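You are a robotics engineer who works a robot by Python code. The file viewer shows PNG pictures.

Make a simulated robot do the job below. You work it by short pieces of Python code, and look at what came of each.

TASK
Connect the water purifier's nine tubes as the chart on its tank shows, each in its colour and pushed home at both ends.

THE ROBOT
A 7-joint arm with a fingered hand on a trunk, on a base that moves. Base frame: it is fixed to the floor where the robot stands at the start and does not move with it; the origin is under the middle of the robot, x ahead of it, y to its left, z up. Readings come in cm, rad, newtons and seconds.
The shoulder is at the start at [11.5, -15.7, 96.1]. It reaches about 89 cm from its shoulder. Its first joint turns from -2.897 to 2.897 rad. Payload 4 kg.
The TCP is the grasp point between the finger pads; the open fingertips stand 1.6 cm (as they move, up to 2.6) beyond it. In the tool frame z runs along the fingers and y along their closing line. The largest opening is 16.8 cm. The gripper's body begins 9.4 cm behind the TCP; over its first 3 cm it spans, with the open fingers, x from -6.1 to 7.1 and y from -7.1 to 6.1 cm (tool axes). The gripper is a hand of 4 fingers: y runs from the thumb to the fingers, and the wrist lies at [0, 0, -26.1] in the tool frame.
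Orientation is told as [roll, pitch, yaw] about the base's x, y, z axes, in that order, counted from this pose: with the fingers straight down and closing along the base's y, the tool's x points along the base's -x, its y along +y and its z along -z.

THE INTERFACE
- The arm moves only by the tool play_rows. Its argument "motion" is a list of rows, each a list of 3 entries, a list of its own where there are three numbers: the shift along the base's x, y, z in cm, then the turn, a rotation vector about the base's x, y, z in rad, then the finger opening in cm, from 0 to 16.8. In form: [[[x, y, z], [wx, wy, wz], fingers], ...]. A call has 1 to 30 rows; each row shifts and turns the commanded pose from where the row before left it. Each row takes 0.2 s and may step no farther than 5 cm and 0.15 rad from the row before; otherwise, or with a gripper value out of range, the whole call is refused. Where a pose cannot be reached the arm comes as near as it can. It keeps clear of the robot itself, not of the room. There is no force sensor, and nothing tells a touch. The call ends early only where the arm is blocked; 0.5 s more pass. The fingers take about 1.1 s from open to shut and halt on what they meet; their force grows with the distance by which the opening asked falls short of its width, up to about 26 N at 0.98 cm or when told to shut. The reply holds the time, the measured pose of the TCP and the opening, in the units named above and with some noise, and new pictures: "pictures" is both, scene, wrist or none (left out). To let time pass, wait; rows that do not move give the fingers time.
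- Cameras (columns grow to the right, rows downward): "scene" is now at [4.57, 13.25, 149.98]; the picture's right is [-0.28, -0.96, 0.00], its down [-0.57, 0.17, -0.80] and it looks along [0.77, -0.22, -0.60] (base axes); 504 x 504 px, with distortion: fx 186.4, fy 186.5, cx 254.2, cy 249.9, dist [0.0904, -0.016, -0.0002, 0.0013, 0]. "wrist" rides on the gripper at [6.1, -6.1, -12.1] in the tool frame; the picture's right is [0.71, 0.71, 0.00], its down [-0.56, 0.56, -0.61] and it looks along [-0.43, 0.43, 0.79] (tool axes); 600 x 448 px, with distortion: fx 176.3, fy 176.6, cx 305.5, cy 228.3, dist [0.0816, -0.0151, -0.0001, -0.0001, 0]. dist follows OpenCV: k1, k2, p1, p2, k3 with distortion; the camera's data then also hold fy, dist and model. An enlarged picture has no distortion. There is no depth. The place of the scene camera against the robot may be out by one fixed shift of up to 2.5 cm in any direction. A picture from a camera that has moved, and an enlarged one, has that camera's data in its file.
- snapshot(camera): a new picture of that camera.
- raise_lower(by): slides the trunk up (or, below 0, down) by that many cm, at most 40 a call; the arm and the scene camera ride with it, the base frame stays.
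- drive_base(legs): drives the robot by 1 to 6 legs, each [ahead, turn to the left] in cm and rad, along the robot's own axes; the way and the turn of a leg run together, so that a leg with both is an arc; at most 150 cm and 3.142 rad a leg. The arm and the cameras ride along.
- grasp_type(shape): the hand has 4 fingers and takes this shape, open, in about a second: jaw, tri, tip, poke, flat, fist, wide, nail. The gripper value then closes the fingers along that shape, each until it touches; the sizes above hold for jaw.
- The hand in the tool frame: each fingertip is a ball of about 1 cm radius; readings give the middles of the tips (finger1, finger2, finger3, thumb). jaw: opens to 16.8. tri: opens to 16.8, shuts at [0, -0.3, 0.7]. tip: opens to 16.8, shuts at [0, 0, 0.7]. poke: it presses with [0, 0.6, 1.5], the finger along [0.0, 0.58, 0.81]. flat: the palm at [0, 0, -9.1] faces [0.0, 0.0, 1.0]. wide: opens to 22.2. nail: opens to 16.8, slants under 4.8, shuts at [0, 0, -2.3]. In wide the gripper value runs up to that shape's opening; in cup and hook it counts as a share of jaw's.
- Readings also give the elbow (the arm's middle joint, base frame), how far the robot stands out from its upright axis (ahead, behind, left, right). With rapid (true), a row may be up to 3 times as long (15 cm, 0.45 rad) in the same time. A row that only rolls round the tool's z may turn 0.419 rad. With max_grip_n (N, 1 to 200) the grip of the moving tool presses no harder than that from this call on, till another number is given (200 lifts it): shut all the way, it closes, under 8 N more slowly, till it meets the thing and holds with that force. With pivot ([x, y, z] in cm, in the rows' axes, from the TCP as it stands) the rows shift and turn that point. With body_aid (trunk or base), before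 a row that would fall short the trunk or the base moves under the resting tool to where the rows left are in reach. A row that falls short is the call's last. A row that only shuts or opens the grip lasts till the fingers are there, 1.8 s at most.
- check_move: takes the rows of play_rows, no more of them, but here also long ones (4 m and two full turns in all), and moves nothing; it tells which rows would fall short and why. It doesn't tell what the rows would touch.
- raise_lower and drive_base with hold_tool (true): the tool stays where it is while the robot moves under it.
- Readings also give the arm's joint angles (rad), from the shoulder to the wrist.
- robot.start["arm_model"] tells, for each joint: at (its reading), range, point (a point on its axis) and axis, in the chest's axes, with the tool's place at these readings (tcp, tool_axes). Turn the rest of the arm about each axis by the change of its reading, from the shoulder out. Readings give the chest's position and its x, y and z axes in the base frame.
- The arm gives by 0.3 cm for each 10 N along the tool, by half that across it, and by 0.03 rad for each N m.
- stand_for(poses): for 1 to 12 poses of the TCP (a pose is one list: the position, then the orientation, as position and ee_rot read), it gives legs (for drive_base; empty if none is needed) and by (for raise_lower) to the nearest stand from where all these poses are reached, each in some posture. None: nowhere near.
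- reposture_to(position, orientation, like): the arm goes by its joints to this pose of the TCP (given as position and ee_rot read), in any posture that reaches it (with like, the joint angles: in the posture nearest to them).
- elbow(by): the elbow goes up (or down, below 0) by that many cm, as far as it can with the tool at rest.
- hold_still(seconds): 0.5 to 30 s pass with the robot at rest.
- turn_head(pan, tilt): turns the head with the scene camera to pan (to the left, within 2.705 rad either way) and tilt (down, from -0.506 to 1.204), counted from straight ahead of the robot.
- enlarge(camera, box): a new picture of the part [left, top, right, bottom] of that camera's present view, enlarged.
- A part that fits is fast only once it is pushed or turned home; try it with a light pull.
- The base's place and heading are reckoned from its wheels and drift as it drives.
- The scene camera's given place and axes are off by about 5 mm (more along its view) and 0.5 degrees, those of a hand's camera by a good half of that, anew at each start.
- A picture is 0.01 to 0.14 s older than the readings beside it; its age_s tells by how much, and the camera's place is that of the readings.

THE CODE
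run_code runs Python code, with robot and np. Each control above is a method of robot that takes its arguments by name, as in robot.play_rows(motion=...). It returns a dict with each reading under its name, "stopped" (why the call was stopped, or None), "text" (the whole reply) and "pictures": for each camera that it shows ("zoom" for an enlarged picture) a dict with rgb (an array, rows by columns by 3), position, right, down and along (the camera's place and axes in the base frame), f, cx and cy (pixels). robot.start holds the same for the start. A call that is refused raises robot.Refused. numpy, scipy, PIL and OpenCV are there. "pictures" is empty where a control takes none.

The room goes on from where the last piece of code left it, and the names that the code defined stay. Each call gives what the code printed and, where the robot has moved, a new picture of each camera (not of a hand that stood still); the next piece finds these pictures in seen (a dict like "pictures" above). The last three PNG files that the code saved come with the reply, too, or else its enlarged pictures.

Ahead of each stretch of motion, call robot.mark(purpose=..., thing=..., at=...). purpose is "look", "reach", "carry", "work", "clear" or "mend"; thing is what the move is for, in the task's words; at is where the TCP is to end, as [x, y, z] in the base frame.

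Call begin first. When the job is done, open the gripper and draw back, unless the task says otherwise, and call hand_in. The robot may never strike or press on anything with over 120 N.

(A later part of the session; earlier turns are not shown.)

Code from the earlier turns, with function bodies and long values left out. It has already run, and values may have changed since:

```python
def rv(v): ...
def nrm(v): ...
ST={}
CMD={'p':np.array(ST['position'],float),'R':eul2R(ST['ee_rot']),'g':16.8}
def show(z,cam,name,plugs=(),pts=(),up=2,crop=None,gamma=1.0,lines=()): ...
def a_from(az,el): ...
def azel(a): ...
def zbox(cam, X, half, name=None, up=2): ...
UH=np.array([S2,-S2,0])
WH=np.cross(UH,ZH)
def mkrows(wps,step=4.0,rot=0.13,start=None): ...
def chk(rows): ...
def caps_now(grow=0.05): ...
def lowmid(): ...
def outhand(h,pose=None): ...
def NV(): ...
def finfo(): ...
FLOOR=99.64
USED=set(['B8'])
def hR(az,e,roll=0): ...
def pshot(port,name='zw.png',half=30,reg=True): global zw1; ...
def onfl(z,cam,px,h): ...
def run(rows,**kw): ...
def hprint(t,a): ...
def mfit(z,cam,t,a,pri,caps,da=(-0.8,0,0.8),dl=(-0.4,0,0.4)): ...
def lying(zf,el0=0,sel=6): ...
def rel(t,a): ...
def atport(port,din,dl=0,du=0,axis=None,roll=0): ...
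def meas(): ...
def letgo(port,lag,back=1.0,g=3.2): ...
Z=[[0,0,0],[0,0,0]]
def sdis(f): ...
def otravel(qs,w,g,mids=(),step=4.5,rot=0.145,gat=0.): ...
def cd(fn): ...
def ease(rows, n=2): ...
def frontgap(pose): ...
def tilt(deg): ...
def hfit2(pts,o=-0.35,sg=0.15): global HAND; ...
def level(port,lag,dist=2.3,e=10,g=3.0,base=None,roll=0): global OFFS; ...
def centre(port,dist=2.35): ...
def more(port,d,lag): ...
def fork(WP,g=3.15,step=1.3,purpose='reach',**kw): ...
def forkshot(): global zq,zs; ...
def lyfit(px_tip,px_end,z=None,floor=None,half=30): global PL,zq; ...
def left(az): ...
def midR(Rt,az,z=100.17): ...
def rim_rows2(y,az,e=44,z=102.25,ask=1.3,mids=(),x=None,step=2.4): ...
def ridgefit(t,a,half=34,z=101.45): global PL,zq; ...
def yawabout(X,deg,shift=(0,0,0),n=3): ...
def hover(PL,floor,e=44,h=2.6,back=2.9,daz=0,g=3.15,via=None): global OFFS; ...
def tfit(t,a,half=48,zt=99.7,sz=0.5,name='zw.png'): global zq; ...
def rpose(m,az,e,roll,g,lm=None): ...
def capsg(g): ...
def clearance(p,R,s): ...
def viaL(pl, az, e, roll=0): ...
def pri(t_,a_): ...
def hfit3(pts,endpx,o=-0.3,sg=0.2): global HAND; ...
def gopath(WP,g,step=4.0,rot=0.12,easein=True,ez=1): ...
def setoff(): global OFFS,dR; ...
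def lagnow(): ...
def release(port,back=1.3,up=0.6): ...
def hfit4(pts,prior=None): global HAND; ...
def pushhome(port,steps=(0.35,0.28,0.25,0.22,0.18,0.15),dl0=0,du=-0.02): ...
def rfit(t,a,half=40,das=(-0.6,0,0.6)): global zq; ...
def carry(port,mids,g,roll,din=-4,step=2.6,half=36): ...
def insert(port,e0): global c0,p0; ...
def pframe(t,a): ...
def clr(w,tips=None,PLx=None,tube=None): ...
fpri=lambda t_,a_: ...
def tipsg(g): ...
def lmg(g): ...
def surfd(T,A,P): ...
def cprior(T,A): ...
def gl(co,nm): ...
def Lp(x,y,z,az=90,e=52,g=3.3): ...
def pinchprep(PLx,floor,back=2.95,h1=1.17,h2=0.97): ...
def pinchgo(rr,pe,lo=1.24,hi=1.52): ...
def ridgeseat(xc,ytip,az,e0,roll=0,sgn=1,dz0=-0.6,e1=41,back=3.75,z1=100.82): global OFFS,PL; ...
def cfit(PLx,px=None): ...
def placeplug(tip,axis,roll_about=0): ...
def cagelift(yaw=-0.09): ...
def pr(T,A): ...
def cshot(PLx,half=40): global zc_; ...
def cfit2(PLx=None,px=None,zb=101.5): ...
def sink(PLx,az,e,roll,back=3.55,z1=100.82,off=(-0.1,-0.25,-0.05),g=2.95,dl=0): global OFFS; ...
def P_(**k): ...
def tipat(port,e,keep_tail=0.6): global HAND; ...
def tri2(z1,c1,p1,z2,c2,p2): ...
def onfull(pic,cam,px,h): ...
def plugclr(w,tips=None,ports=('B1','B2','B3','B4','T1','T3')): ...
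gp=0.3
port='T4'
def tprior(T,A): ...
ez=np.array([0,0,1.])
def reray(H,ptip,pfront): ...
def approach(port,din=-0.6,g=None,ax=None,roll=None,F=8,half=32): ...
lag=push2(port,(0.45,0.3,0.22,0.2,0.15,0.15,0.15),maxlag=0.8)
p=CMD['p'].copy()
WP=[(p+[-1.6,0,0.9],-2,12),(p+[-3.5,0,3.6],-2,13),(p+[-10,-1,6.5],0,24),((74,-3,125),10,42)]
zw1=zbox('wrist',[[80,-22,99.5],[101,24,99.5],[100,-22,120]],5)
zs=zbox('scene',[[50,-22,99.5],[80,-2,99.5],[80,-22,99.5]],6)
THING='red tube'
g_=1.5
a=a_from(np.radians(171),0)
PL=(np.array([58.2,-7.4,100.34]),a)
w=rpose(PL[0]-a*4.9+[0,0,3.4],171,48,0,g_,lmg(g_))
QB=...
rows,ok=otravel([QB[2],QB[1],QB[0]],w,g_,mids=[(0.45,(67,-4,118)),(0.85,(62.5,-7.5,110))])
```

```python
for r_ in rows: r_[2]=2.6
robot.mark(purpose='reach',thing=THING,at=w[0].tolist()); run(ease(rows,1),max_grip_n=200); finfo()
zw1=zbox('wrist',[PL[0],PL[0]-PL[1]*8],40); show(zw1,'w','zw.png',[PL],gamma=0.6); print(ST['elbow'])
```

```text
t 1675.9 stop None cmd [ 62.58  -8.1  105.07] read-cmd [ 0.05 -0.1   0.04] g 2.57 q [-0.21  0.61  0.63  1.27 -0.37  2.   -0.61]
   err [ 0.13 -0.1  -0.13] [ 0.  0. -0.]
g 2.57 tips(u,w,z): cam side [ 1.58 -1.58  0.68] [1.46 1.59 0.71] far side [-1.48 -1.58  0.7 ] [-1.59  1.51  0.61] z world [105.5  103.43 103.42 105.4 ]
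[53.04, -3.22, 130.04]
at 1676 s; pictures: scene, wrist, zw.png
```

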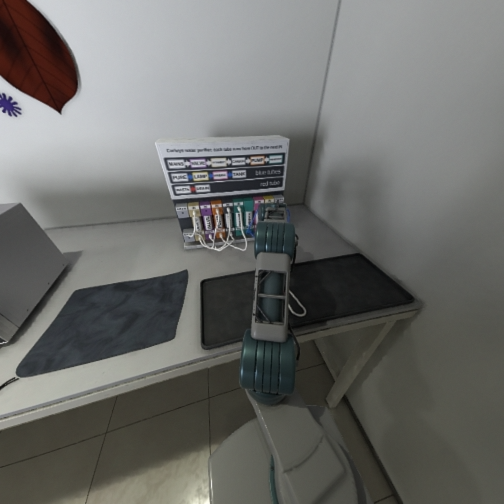

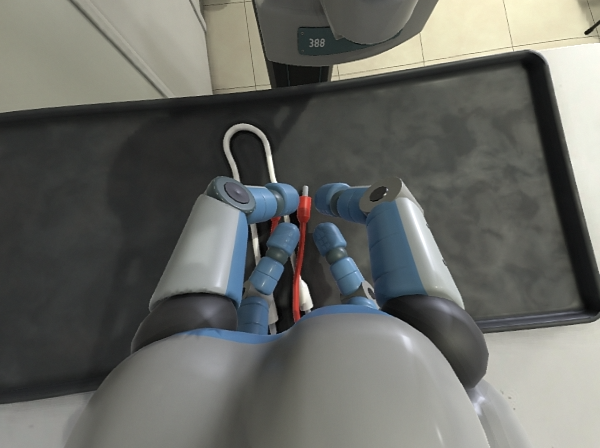

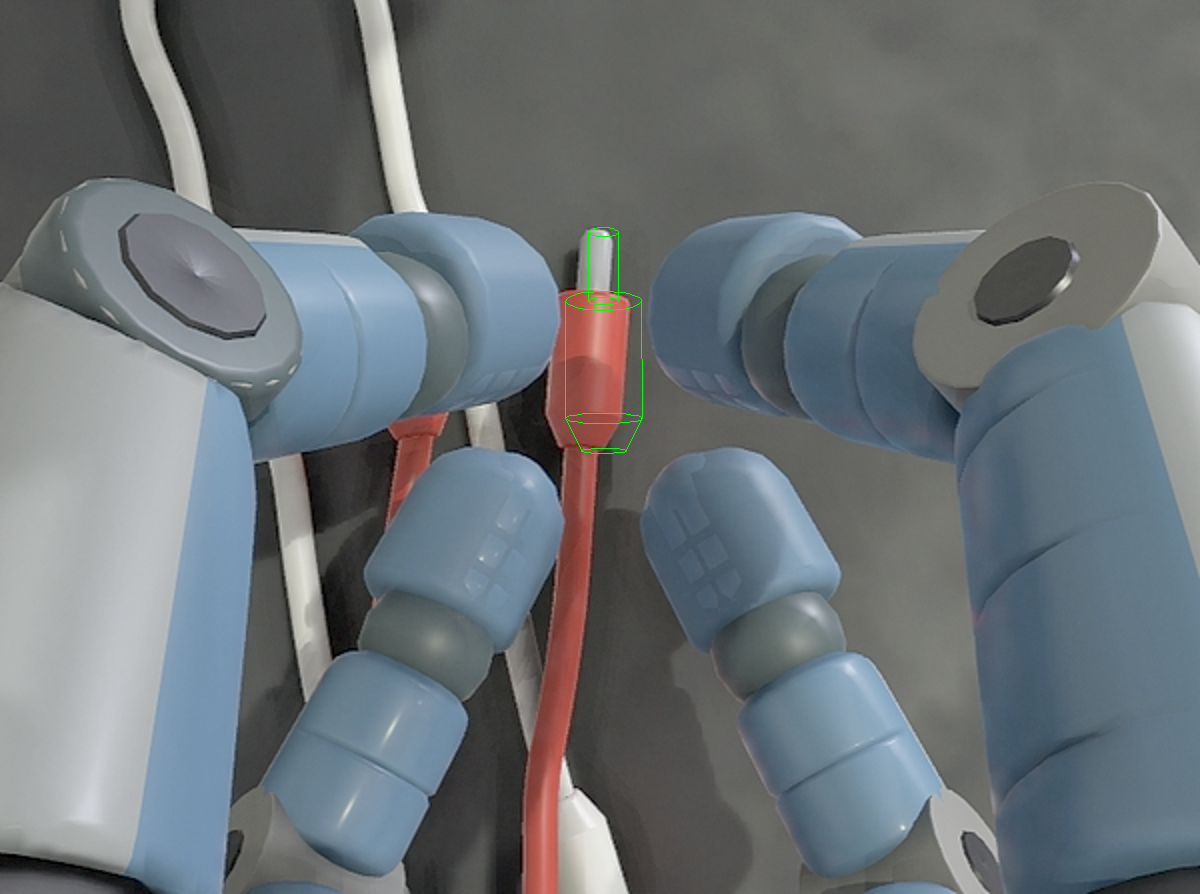

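```python
X=onfl(zw1,'w',[(597,232,100.3),(579,447,100.4),(576,500,100.4),(572,600,100.55),(484,425,99.94),(520,690,100.1)],100); print(X)
PL=mfit(zw1,'w',X[0],nrm(X[0]-X[1]),lying(FLOOR),caps_now(0.05),da=(0,),dl=(0,)); show(zw1,'w','zw2.png',[PL],gamma=0.6)
t,a=PL; ah=nrm(a*[1,1,0]); l=np.array([-ah[1],ah[0],0]); m=t-ah*4.95
dW=(X[5]-X[4]); s=((m-X[4])@ah)/(dW@ah); Wp=X[4]+s*dW; print('white left by',(Wp-m)@l,'red tube left',(X[2]-m)@l)
sep=(Wp-m)@l; m2=m+l*(sep/2-1.22); print(m2)
az=np.degrees(azel(a)[0]); setoff(); dR=np.eye(3)
W=[rpose(m2*[1,1,0]+[0,0,101.7],az,47,0,g_,lmg(g_))]
rows=mkrows([(w[0],w[1],g_) for w in W],step=0.8)
for r_ in rows: r_[2]=g_
if 'every row' in chk(rows)['text']:
    run(rows,max_grip_n=200); finfo(); print(lowmid(),rel(*PL))
    zw1=zbox('wrist',[lowmid()],45); show(zw1,'w','zw.png',[PL],gamma=0.6)
```

```text
[[ 58.16  -7.52 100.3 ]
 [ 62.12  -8.49 100.4 ]
 [ 63.08  -8.69 100.4 ]
 [ 64.85  -9.05 100.55]
 [ 61.38 -10.19  99.94]
 [ 66.34 -10.25 100.1 ]]
fit tip [ 58.17  -7.52 100.27] az,el [166.7  -2.4] n [64] med 0.28 sd [0.02 0.01 0.05] [0.23 0.99] {}
score 57.2
white left by 1.5865580437961564 red tube left 0.01222253636381656
[ 63.08  -8.24 100.27]
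3 rows: every row is in reach
t 1677.0 stop None cmd [ 62.53  -8.05 103.17] read-cmd [-0.05 -0.12  0.04] g 1.52 q [-0.22  0.63  0.66  1.29 -0.3   1.96 -0.62]
   err [ 0.06 -0.17 -0.02] [ 0.  0. -0.]
g 1.52 tips(u,w,z): cam side [ 1.1  -1.11  0.56] [1.05 1.17 0.69] far side [-1.1  -1.04  0.58] [-1.05  1.05  0.6 ] z world [103.51 102.   102.01 103.38]
[ 62.94  -8.31 102.01] [ 4.9  -0.33  1.53]
at 1677 s; pictures: scene, wrist, zw2.png, zw.png
```

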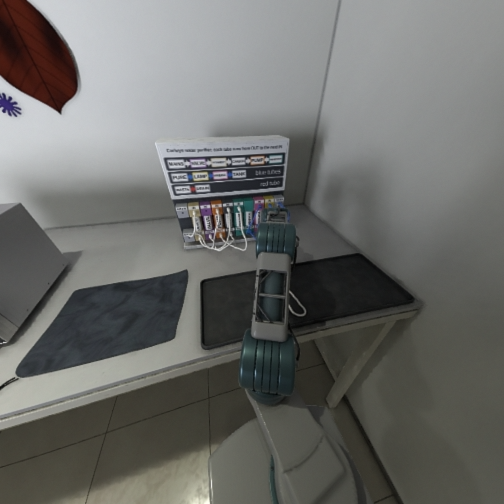

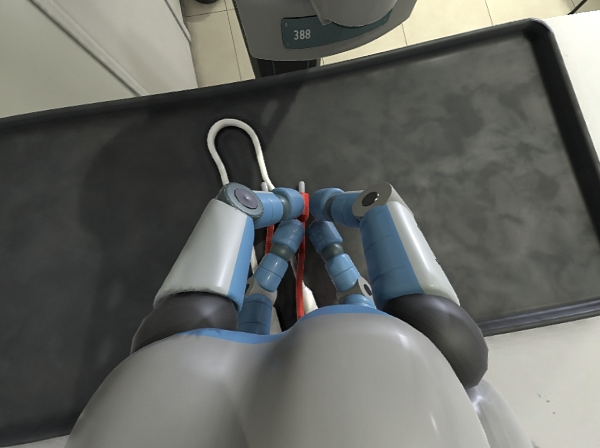

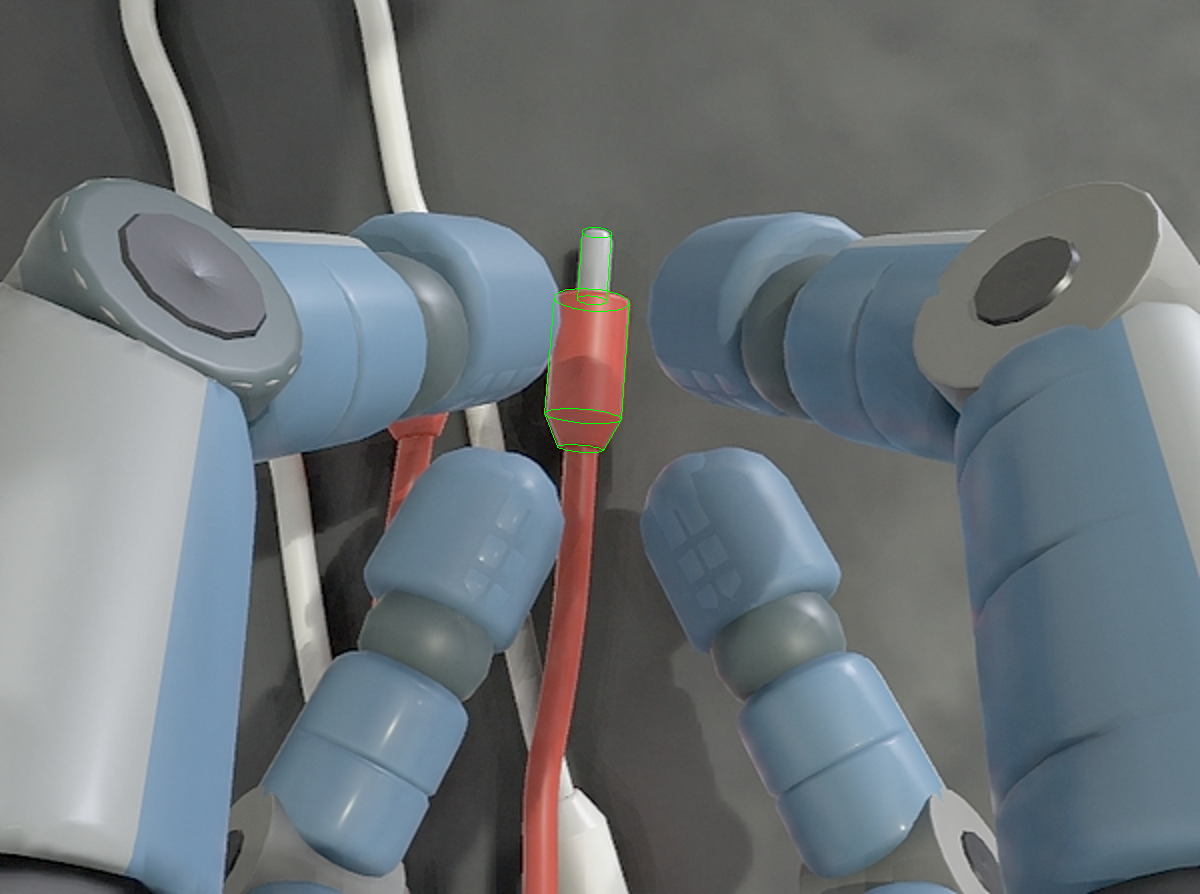

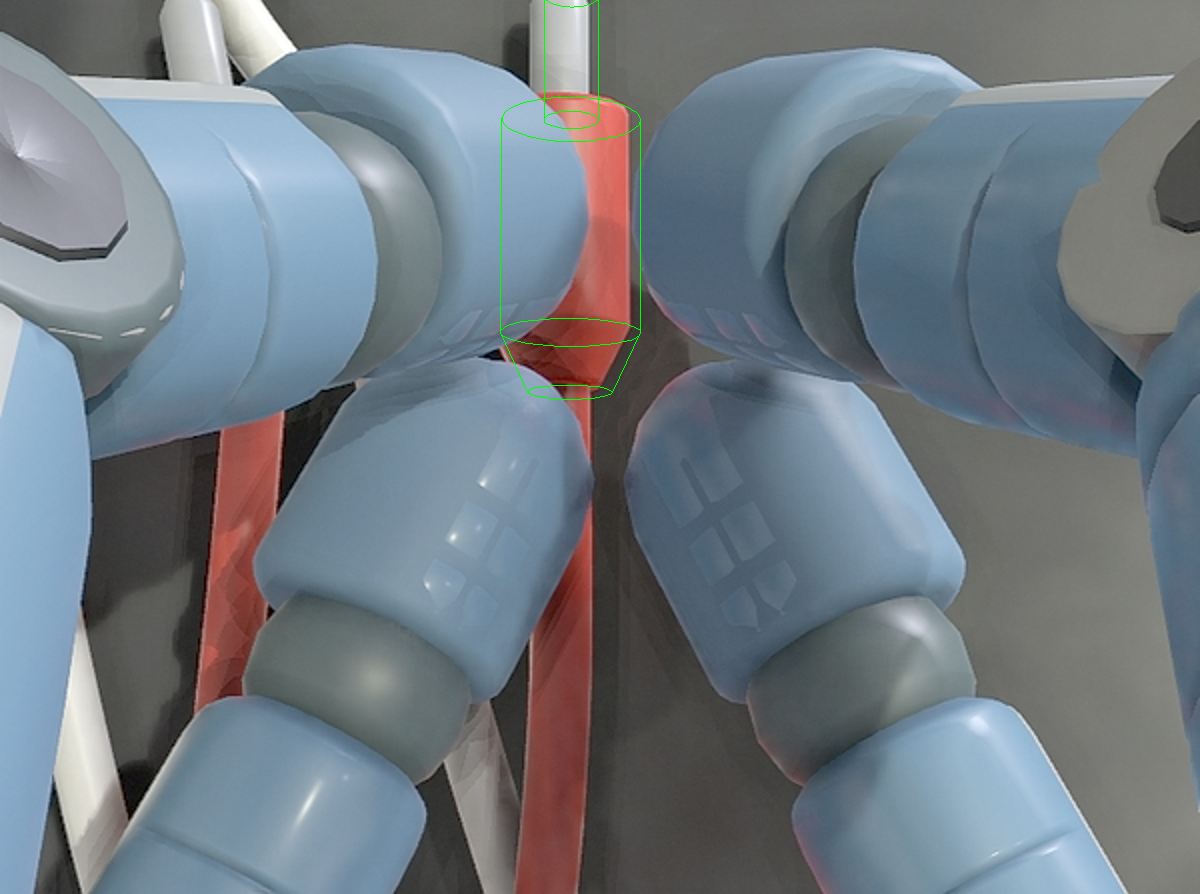

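```python
run([[(l*0.1+[0,0,-0.45]).tolist(),[0,0,0],g_],[[0,0,-0.4],[0,0,0],g_],[[0,0,-0.3],[0,0,0],g_],[[0,0,-0.15],[0,0,0],g_]],max_grip_n=200,quiet=True); finfo(); print(lowmid(),(meas()[0]-CMD['p']).round(2))
zw1=zbox('wrist',[lowmid()],48); show(zw1,'w','zw.png',[PL],gamma=0.6)
```

```text
g 1.49 tips(u,w,z): cam side [ 1.21 -1.18  0.6 ] [1.16 1.23 0.67] far side [-1.15 -1.05  0.64] [-1.09  1.1   0.63] z world [102.45 100.81 100.86 102.37]
[ 62.88  -8.21 100.84] [-0.    0.06  0.2 ]
at 1679 s; pictures: scene, wrist, zw.png
```

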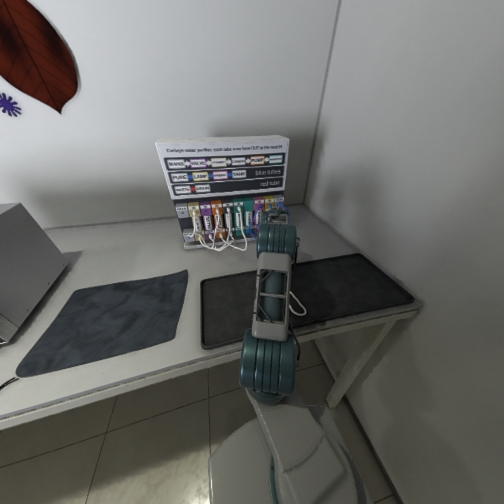

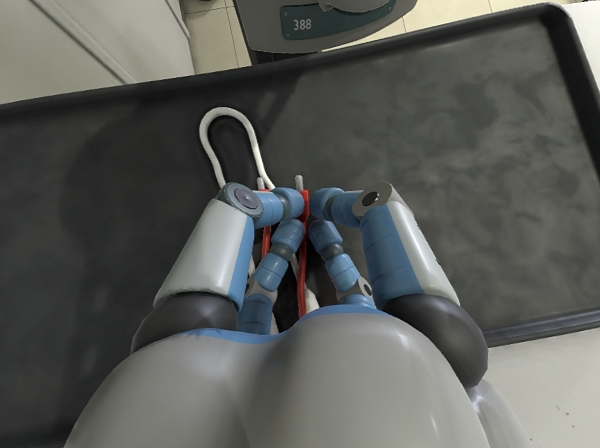

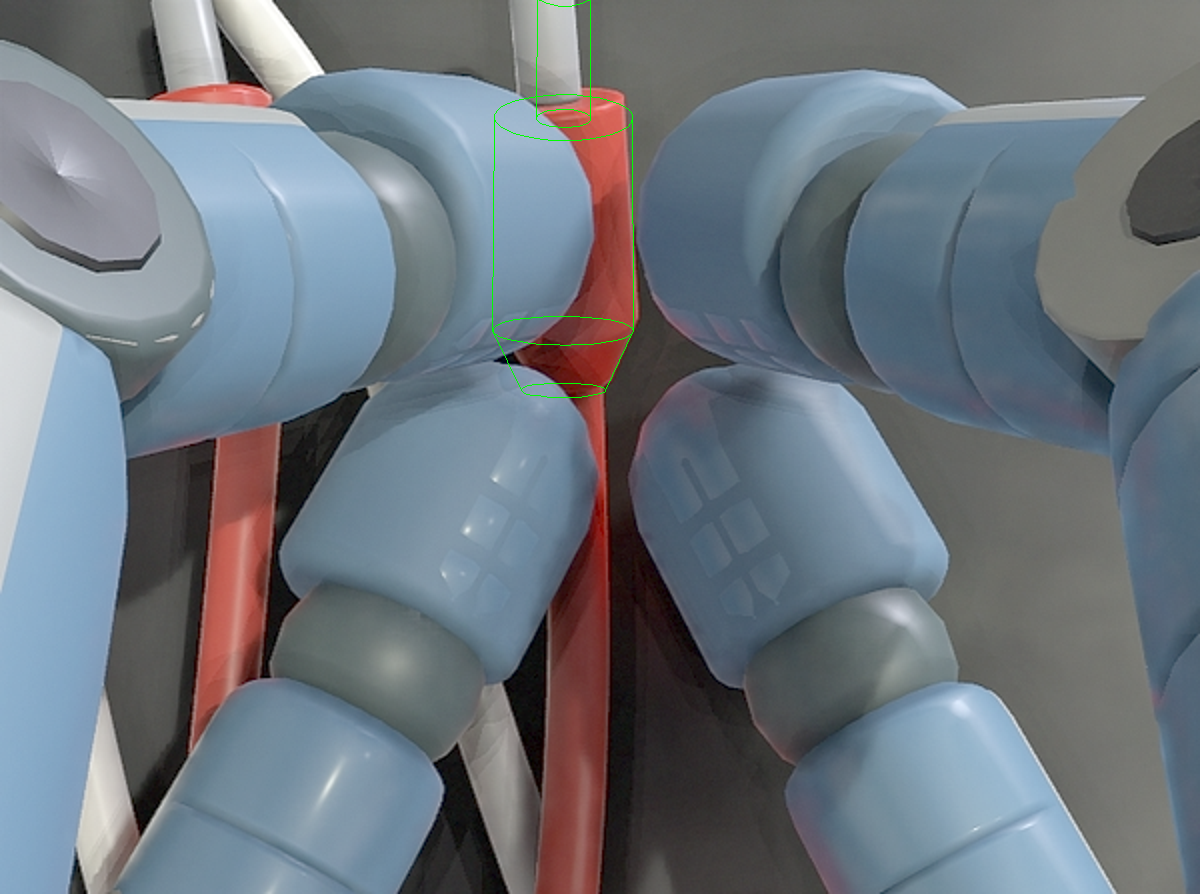

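```python
OFFS=np.array([0.03,-0.05,0.0]); m0=lowmid(); 
W=[rpose(m0*[1,1,0]+l*0.35+[0,0,101.15],az,49,0,g_,lmg(g_)),rpose(m0*[1,1,0]+l*0.35+[0,0,101.0],az,50,0,g_,lmg(g_)),rpose(m0*[1,1,0]-l*0.9+[0,0,100.9],az,50,0,g_,lmg(g_)),rpose(m0*[1,1,0]-l*1.8+[0,0,100.7],az,50,0,g_,lmg(g_)),rpose(m0*[1,1,0]-l*1.75+[0,0,100.45],az,50,0,g_,lmg(g_))]
rows=mkrows([(w[0],w[1],g_) for w in W],step=0.5); run(rows,max_grip_n=200); finfo(); print(lowmid(),(meas()[0]-CMD['p']).round(2))
zw1=zbox('wrist',[lowmid()+ah*1.2],52); show(zw1,'w','zw.png',gamma=0.6)
```

```text
t 1681.0 stop None cmd [ 62.76  -6.34 101.76] read-cmd [-0.07 -0.01  0.22] g 1.5 q [-0.25  0.64  0.62  1.37 -0.34  1.86 -0.57]
   err [-0.04  0.12  0.07] [-0.  0.  0.]
g 1.5 tips(u,w,z): cam side [ 1.21 -1.18  0.6 ] [1.16 1.23 0.67] far side [-1.15 -1.05  0.64] [-1.17  1.23  0.77] z world [102.15 100.6  100.5  102.07]
[ 63.13  -6.38 100.55] [-0.04  0.14  0.07]
at 1681 s; pictures: scene, wrist, zw.png
```

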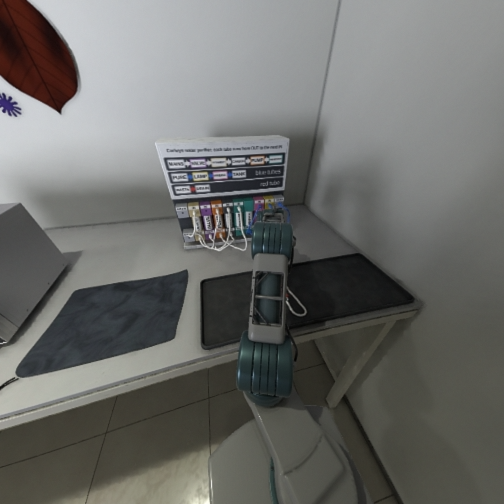

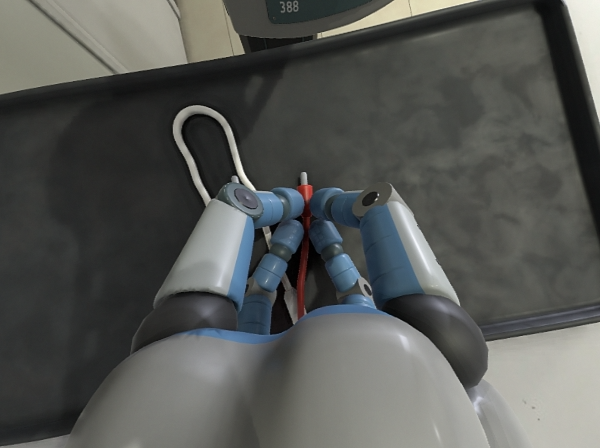

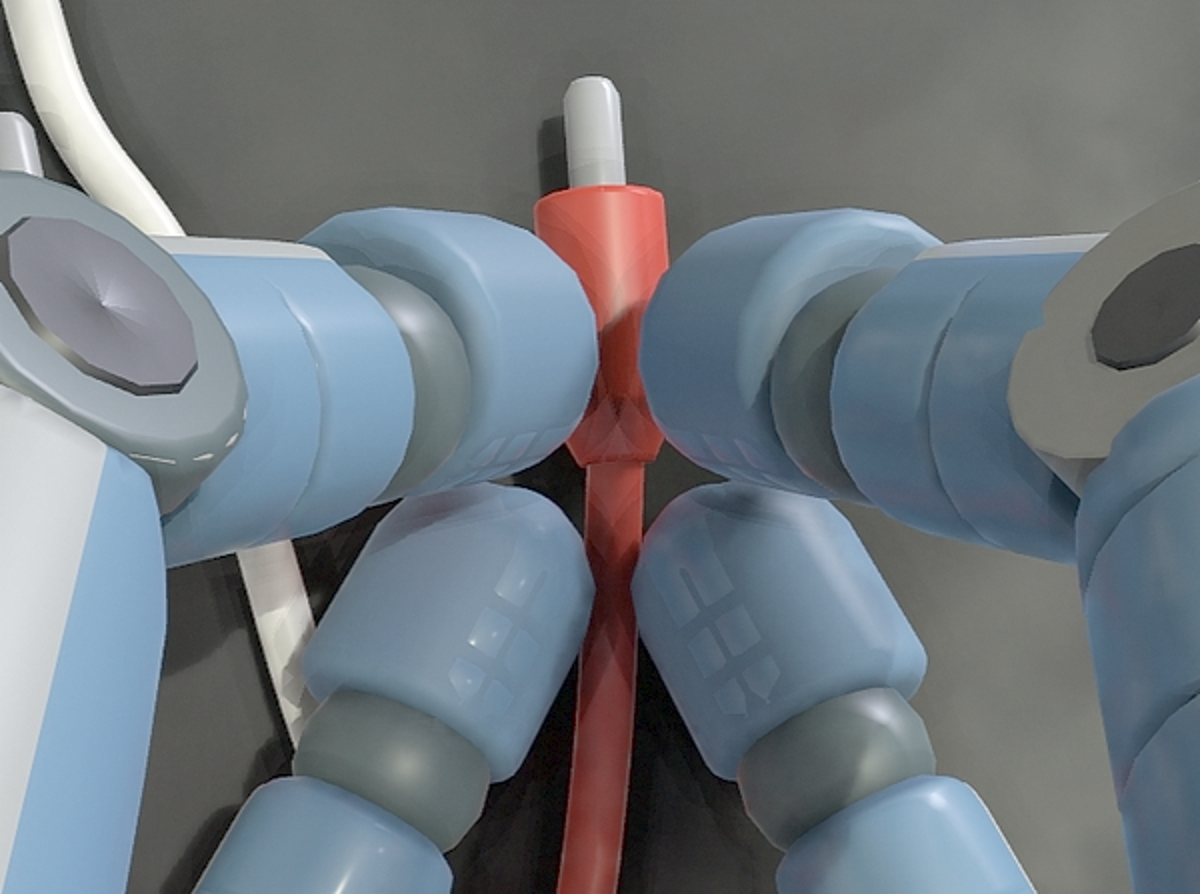

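```python
def tubepinch(fwd=0,ah=None,dz=-0.12,lift=((0,0,0.5),(0,0,1.0),(0,0,1.2))):
    global zw1
    rows=[[(ah*fwd/2).tolist(),[0,0,0],1.5]]*2 if fwd else []
    run(rows+[[[0,0,-0.08],[0,0,0],1.5],[[0,0,dz],[0,0,0],gp],Z+[gp]],max_grip_n=8,quiet=True); finfo(); print(lowmid())
    f=np.array(ST['fingertips']); wt=(abs(f[0]@WH)+abs(f[3]@WH))/2; wl=(abs(f[1]@WH)+abs(f[2]@WH))/2; print(wt,wl)
    if lift:
        robot.mark(purpose='carry',thing=THING,at=(CMD['p']+np.sum(lift,0)).tolist())
        run([[list(d),[0,0,0],gp] for d in lift],max_grip_n=8,quiet=True); finfo()
    zw1=zbox('wrist',[lowmid()+meas()[1]@(1.4*UH+1.6*np.array([0,0,1.]))],42); show(zw1,'w','zw.png',[outhand(HT)],gamma=0.6)
HT=(2.05*UH+0.0*WH+4.65*ez, nrm(np.sin(np.radians(41.2))*UH+np.cos(np.radians(41.2))*ez))
tubepinch(0.48,ah)
```

```text
g 0.0 tips(u,w,z): cam side [ 0.88 -0.86  0.87] [0.59 0.61 0.83] far side [-0.95 -0.95  0.77] [-1.    1.08  0.8 ] z world [101.55 100.46 100.41 101.41]
[ 62.6   -6.4  100.44]
0.7353910524340095 1.0182337649086284
g 0.0 tips(u,w,z): cam side [ 0.74 -0.75  0.93] [0.52 0.55 0.89] far side [-0.95 -1.07  0.68] [-1.    1.    0.68] z world [104.   103.11 103.08 103.9 ]
at 1684 s; pictures: scene, wrist, zw.png
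```

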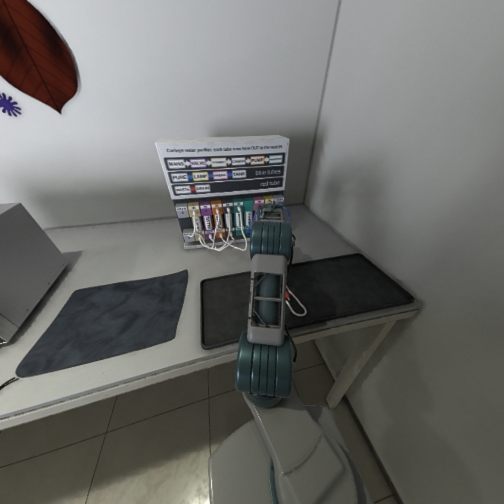

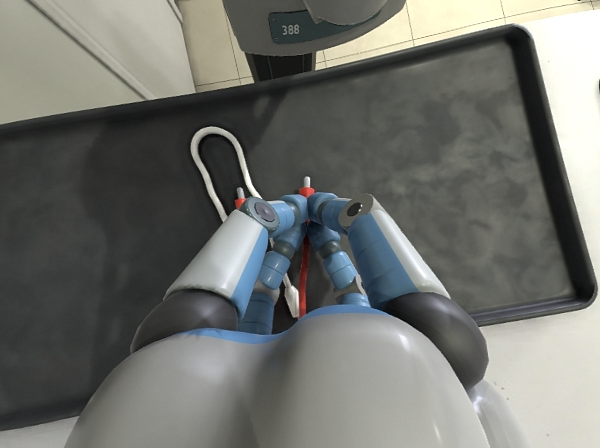

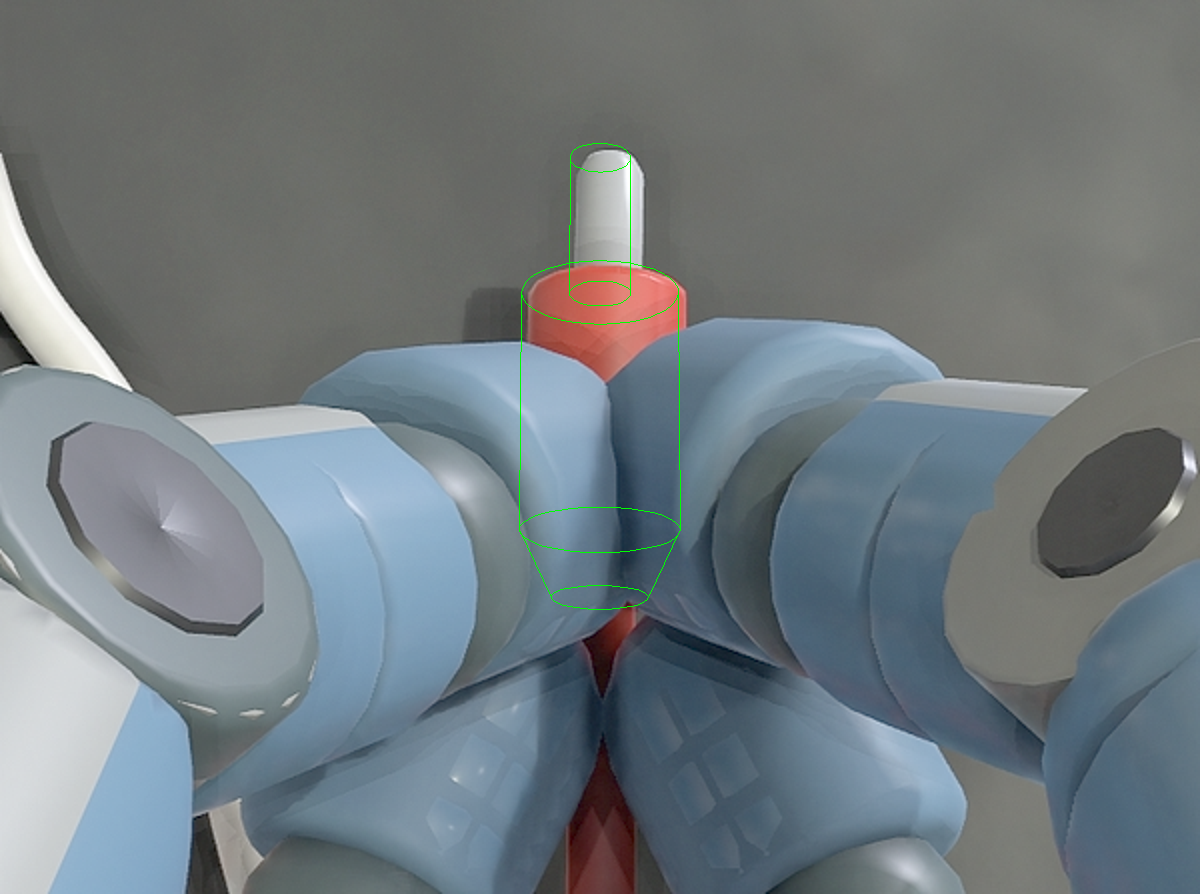

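```python
T,F,Hh=reray(HT,(610,164),(607,298)); a=nrm(F-Hh); HAND=hprint(F+1.31*a,a)
OFFS=np.zeros(3); dR=np.eye(3); port='B5'; ROLL=16
w=(np.array([75,-8,120.]),hR(3,44),gp)
rows,ok=otravel([QB[1],QB[2],QB[3]],w,gp,mids=[(0.2,(63,-5,116)),(0.55,(66,-3,127)),(0.82,(71,-5.5,126))],step=3.6); print(ok,len(rows))
for r_ in rows: r_[2]=gp
if ok:
    robot.mark(purpose='carry',thing=THING,at=w[0].tolist()); run(ease(rows,1),max_grip_n=8); finfo()
zs=zbox('scene',[[52,-25,99.5],[100,10,99.5],[100,-22,120]],6); show(zs,'s','zs.png',gamma=0.7)
```

```text
back 4.95 left -0.04 up 0.33 tip uwz [ 2.01 -0.09  4.64] theta 40.9 lat -1.1
q1 [ 0.34 -0.04 -0.43  2.05 -0.32  0.72  2.33] 0.0 [[62.3, -6.2, 104.3], [62.9, -5.2, 114.9], [63.4, -4.4, 119.3], [64.0, -3.6, 122.9], [65.0, -3.1, 125.7], [66.5, -3.1, 127.3], [68.5, -4.0, 127.7], [71.5, -5.8, 125.5], [75.0, -8.0, 120.0]]
lowest [101.6, 113.0, 117.4, 120.7, 123.4, 124.7, 124.7, 122.4, 117.2]
24 rows: would fall short: row 23, 24 (row 23: joint 4, 5, 6 at its end (1 is at the shoulder); short by 1.8 cm and 0.122 rad; another posture of the arm reaches the last pose; with body_aid the robot looks for a place from which the rows 
False 24
at 1684 s; pictures: scene, wrist, zs.png
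```

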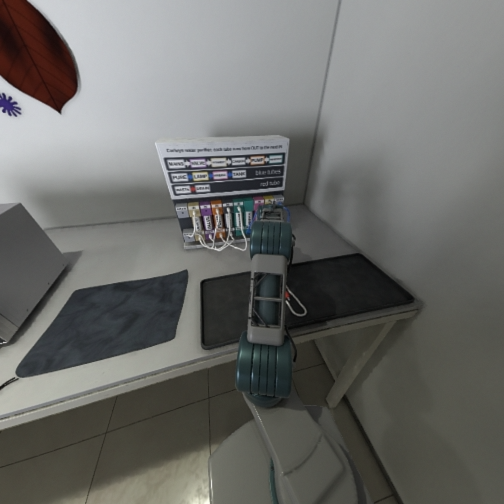

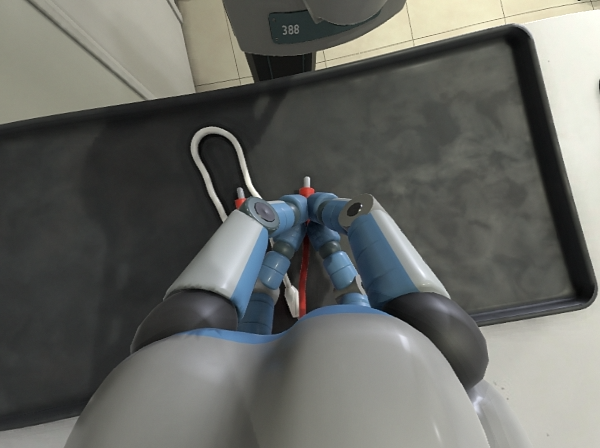

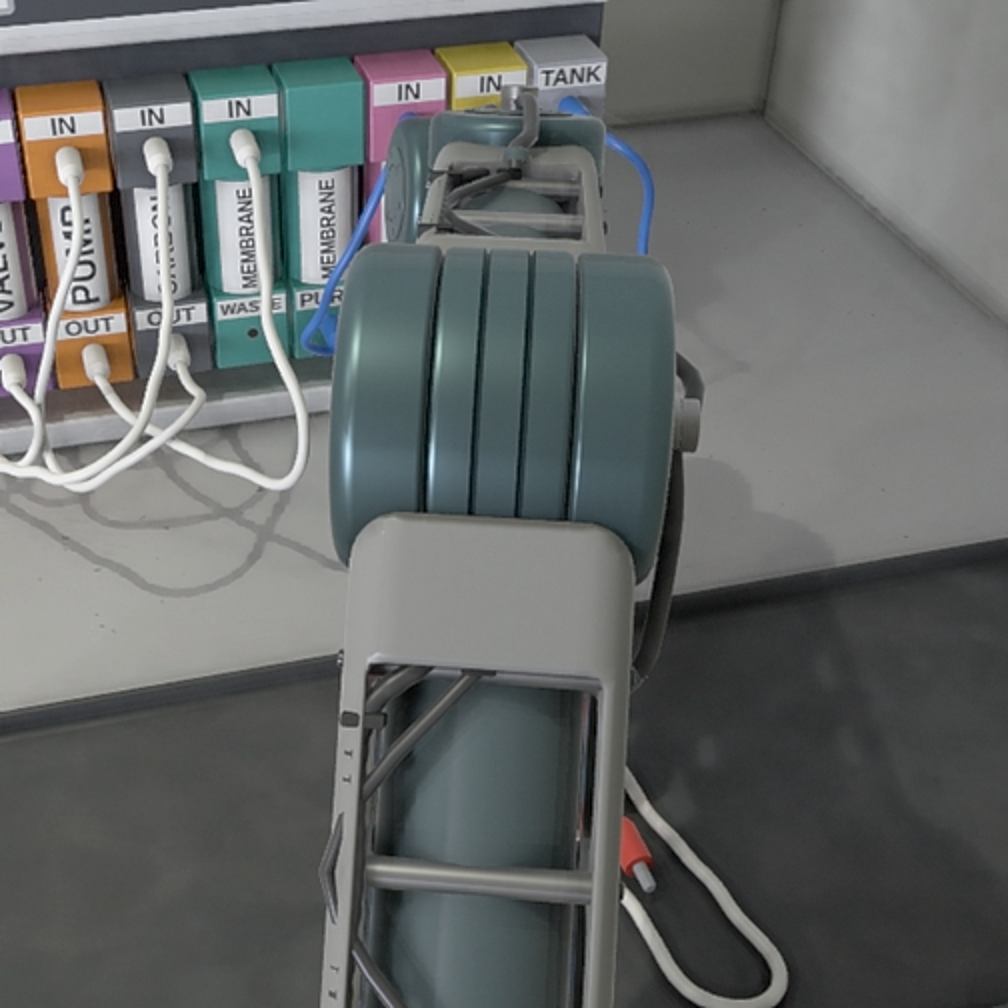

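```python
import io,contextlib
best=None
for pe,e_,md in (((79,-7,122),44,(73,-4,127)),((80,-5,122),46,(73,-1,127)),((79,-7,122),52,(73,-4,127)),((82,-7,124),44,(75,-3,128))):
    w=(np.array(pe,float),hR(0,e_),gp)
    with contextlib.redirect_stdout(io.StringIO()):
        rows,ok=otravel([QB[1],QB[2],QB[3]],w,gp,mids=[(0.2,(63,-5,116)),(0.55,(67.5,-2,127)),(0.82,md)],step=3.6)
    for r_ in rows: r_[2]=gp
    ok2=False
    if ok:
        ext=[[[3,0,-3.5],[0,0,0],gp]]*4
        ok2=len(rows)+4<=30 and 'every row' in robot.check_move(motion=rows+ext)['text']
    print(pe,e_,ok,ok2,len(rows))
    if ok and ok2: best=(rows,w); break
if best:
    rows,w=best; robot.mark(purpose='carry',thing=THING,at=w[0].tolist()); run(ease(rows,1),max_grip_n=8); finfo()
    zs=zbox('scene',[[52,-25,99.5],[100,10,99.5],[100,-22,120]],6); show(zs,'s','zs.png',gamma=0.7)
```

```text
(79, -7, 122) 44 True True 25
t 1691.4 stop None cmd [ 79.  -7. 122.] read-cmd [0.1  0.03 0.06] g 0.0 q [ 1.68 -2.03  0.95  0.02  0.97  1.26  1.66]
   err [ 0.19  0.04 -0.07] [0.   0.   0.01]
g 0.0 tips(u,w,z): cam side [ 0.74 -0.75  0.93] [0.52 0.55 0.89] far side [-0.84 -0.94  0.68] [-1.03  0.99  0.66] z world [121.83 120.87 120.76 121.71]
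at 1692 s; pictures: scene, wrist, zs.png
```

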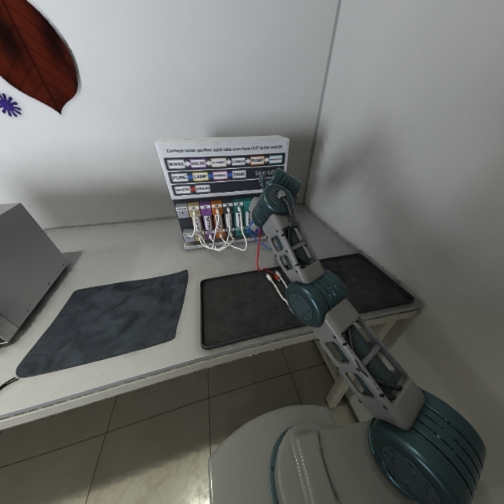

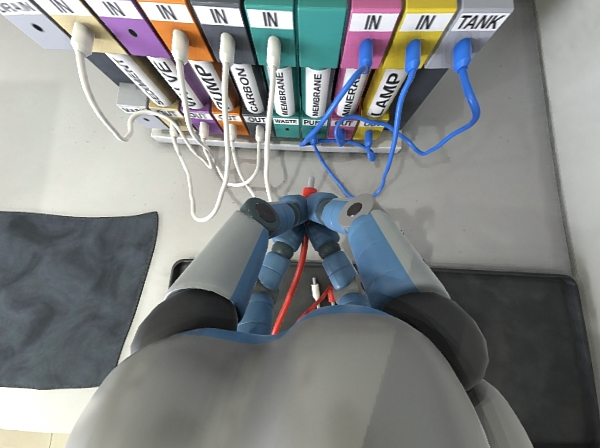

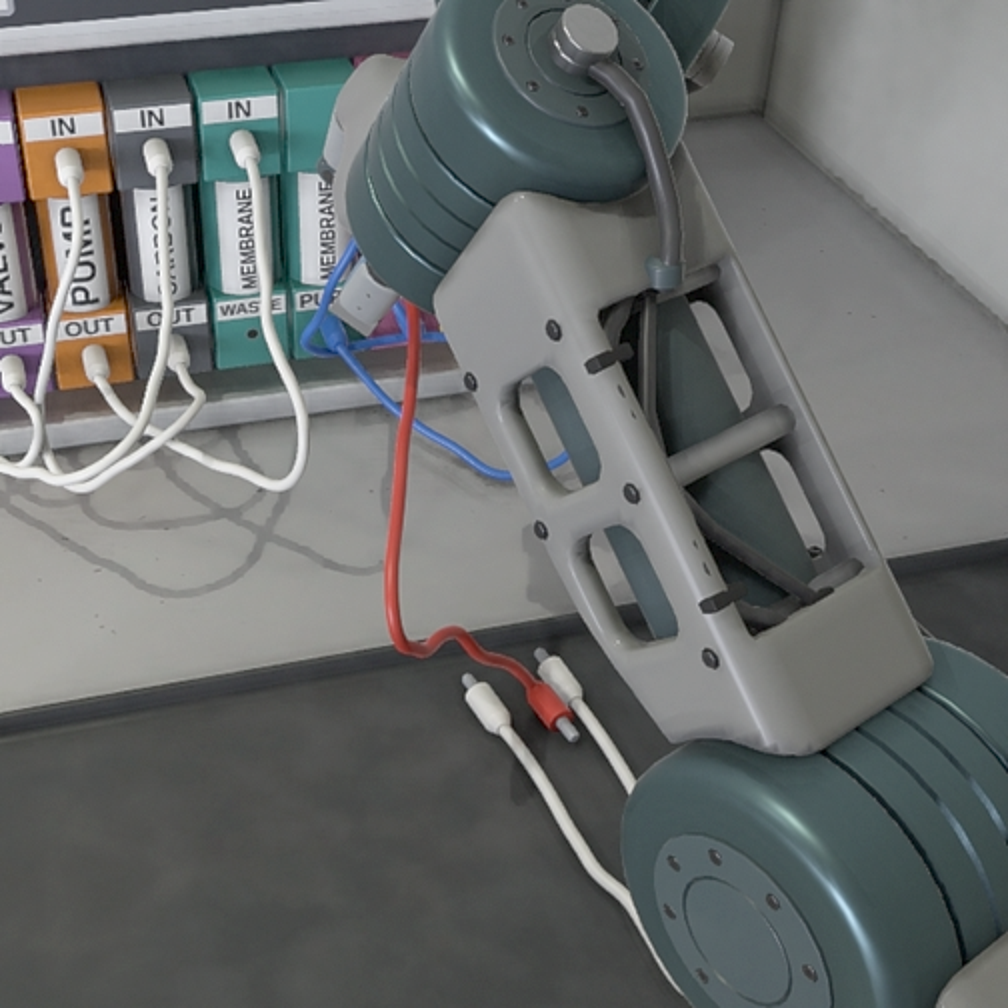

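```python
setoff(); OFFS*=0; dR=np.eye(3)
w=atport(port,-4,0,0.1,tilt(1.5),ROLL)
WP=[((82.5,-9,114.5),hR(2,43)),((86.8,-8.8,109.3),rv(np.array([np.radians(10),0,0]))@hR(2,42)),(w[0]+[-0.8,-2.2,0.2],w[1]),(w[0],w[1])]
rows,ok=gopath(WP,gp,step=2.2); ok2='every row' in chk(rows+[[(NV()*1.5).tolist(),[0,0,0],gp]]*4)['text']; print(ok,ok2,len(rows),w[0])
if ok and ok2:
    robot.mark(purpose='carry',thing=THING,at=w[0].tolist()); run(rows,max_grip_n=8); finfo(); pshot(port,half=48)
    zs=zbox('scene',[[66,-25,99.5],[100,10,99.5],[100,-22,120]],6); show(zs,'s','zs.png',gamma=0.7)
```

```text
14 rows: every row is in reach
18 rows: every row is in reach
True True 14 [ 90.49  -3.45 107.58]
t 1694.9 stop None cmd [ 90.49  -3.45 107.58] read-cmd [-0.05 -0.08  0.24] g 0.0 q [ 1.77 -1.9   1.19  0.3  -0.08  0.73  2.73]
   err [-0.04 -0.08 -0.02] [-0. -0. -0.]
g 0.0 tips(u,w,z): cam side [ 0.74 -0.75  0.93] [0.52 0.55 0.89] far side [-0.84 -0.94  0.68] [-1.03  0.99  0.66] z world [107.36 106.28 106.7  107.6 ]
reg ['B5'] [0.07 0.1  0.09] sd [0.09 0.03 0.11] rms 0.69
tip-port [-3.97  0.01  0.2 ]
at 1695 s; pictures: scene, wrist, zw.png, zs.png
```

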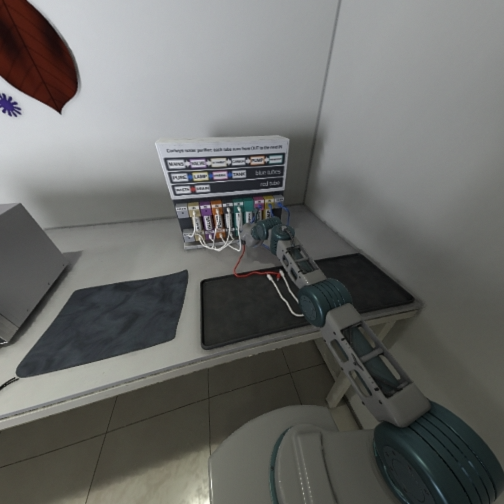

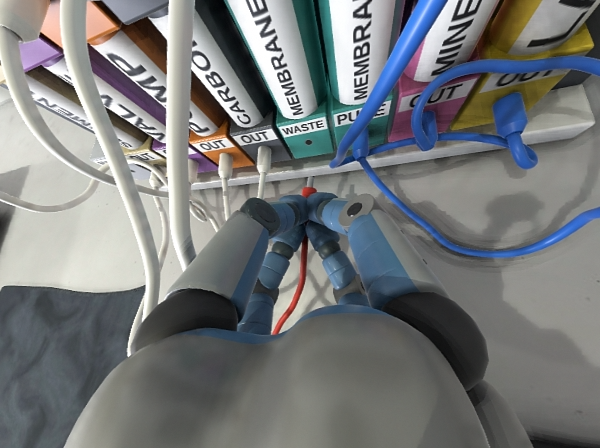

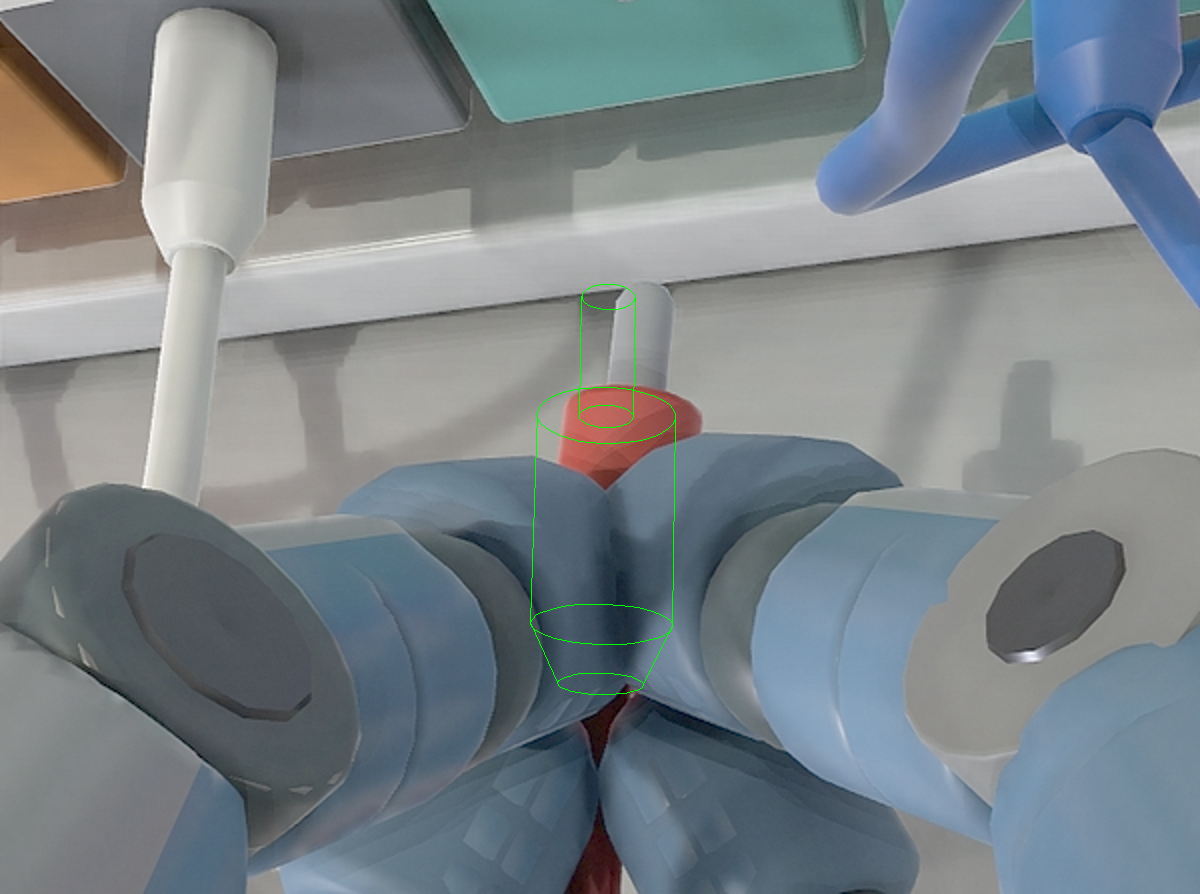

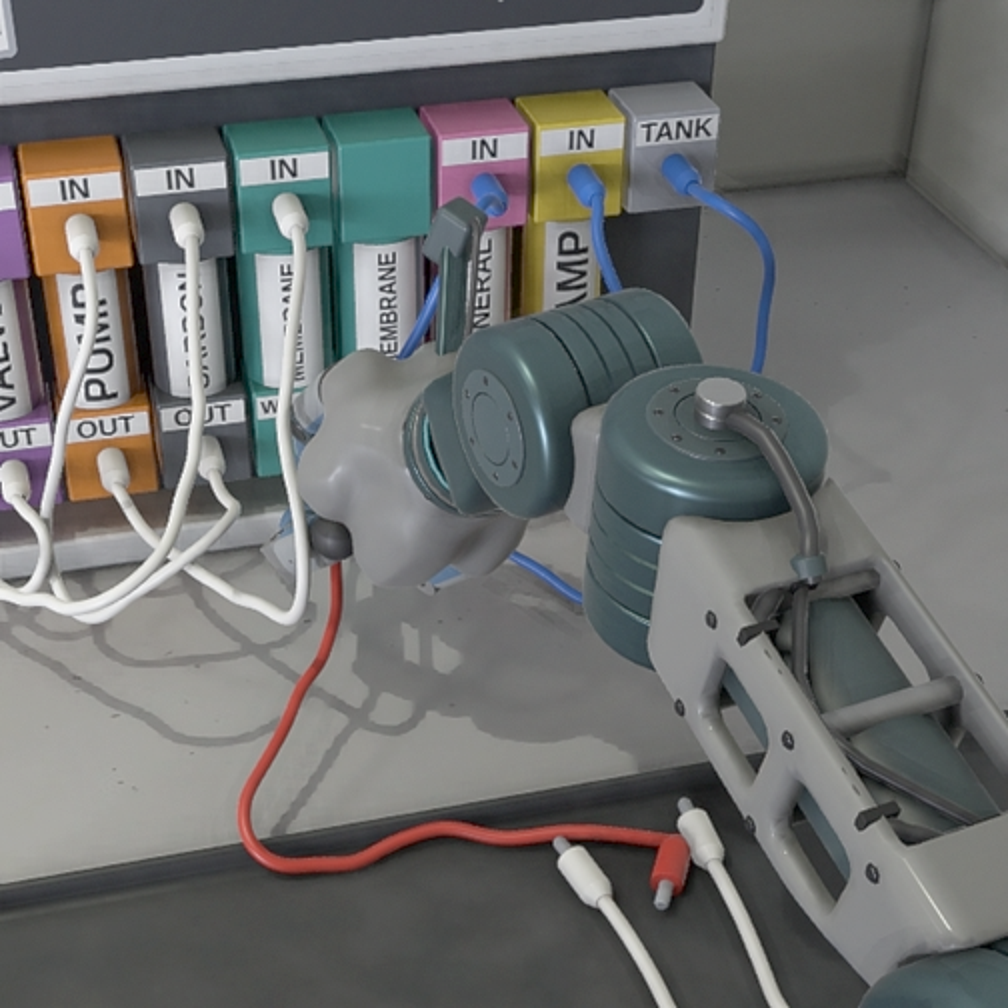

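```python
T,F,Hh=reray(HAND,(646,298),(633,415)); a=nrm(0.5*nrm(F-Hh)+0.5*nrm(T-F)); HAND=hprint(F+1.31*a,a); print(T-(F+1.31*a))
show(zw1,'w','zw2.png',[outhand(HAND)],gamma=0.6)
setoff(); approach(port,-0.7)
```

```text
back 4.96 left -0.12 up 0.34 tip uwz [ 2.02 -0.47  4.64] theta 40.9 lat -5.9
[-0.02 -0.   -0.01]
10 rows: every row is in reach
t 1697.0 stop None cmd [ 93.74  -3.72 107.4 ] read-cmd [-0.04 -0.08  0.04] g 0.0 q [ 1.57 -1.61  1.18  0.36 -0.31  0.64  2.83]
   err [ 0.07 -0.12  0.07] [0. 0. 0.]
g 0.0 tips(u,w,z): cam side [ 0.74 -0.75  0.93] [0.52 0.55 0.89] far side [-0.84 -0.94  0.68] [-1.03  0.99  0.66] z world [107.19 106.1  106.67 107.52]
reg ['B5'] [-0.03  0.12  0.01] sd [0.06 0.04 0.09] rms 0.58
tip-port [-0.7  -0.   -0.01]
at 1697 s; pictures: scene, wrist, zw2.png, zw.png
```

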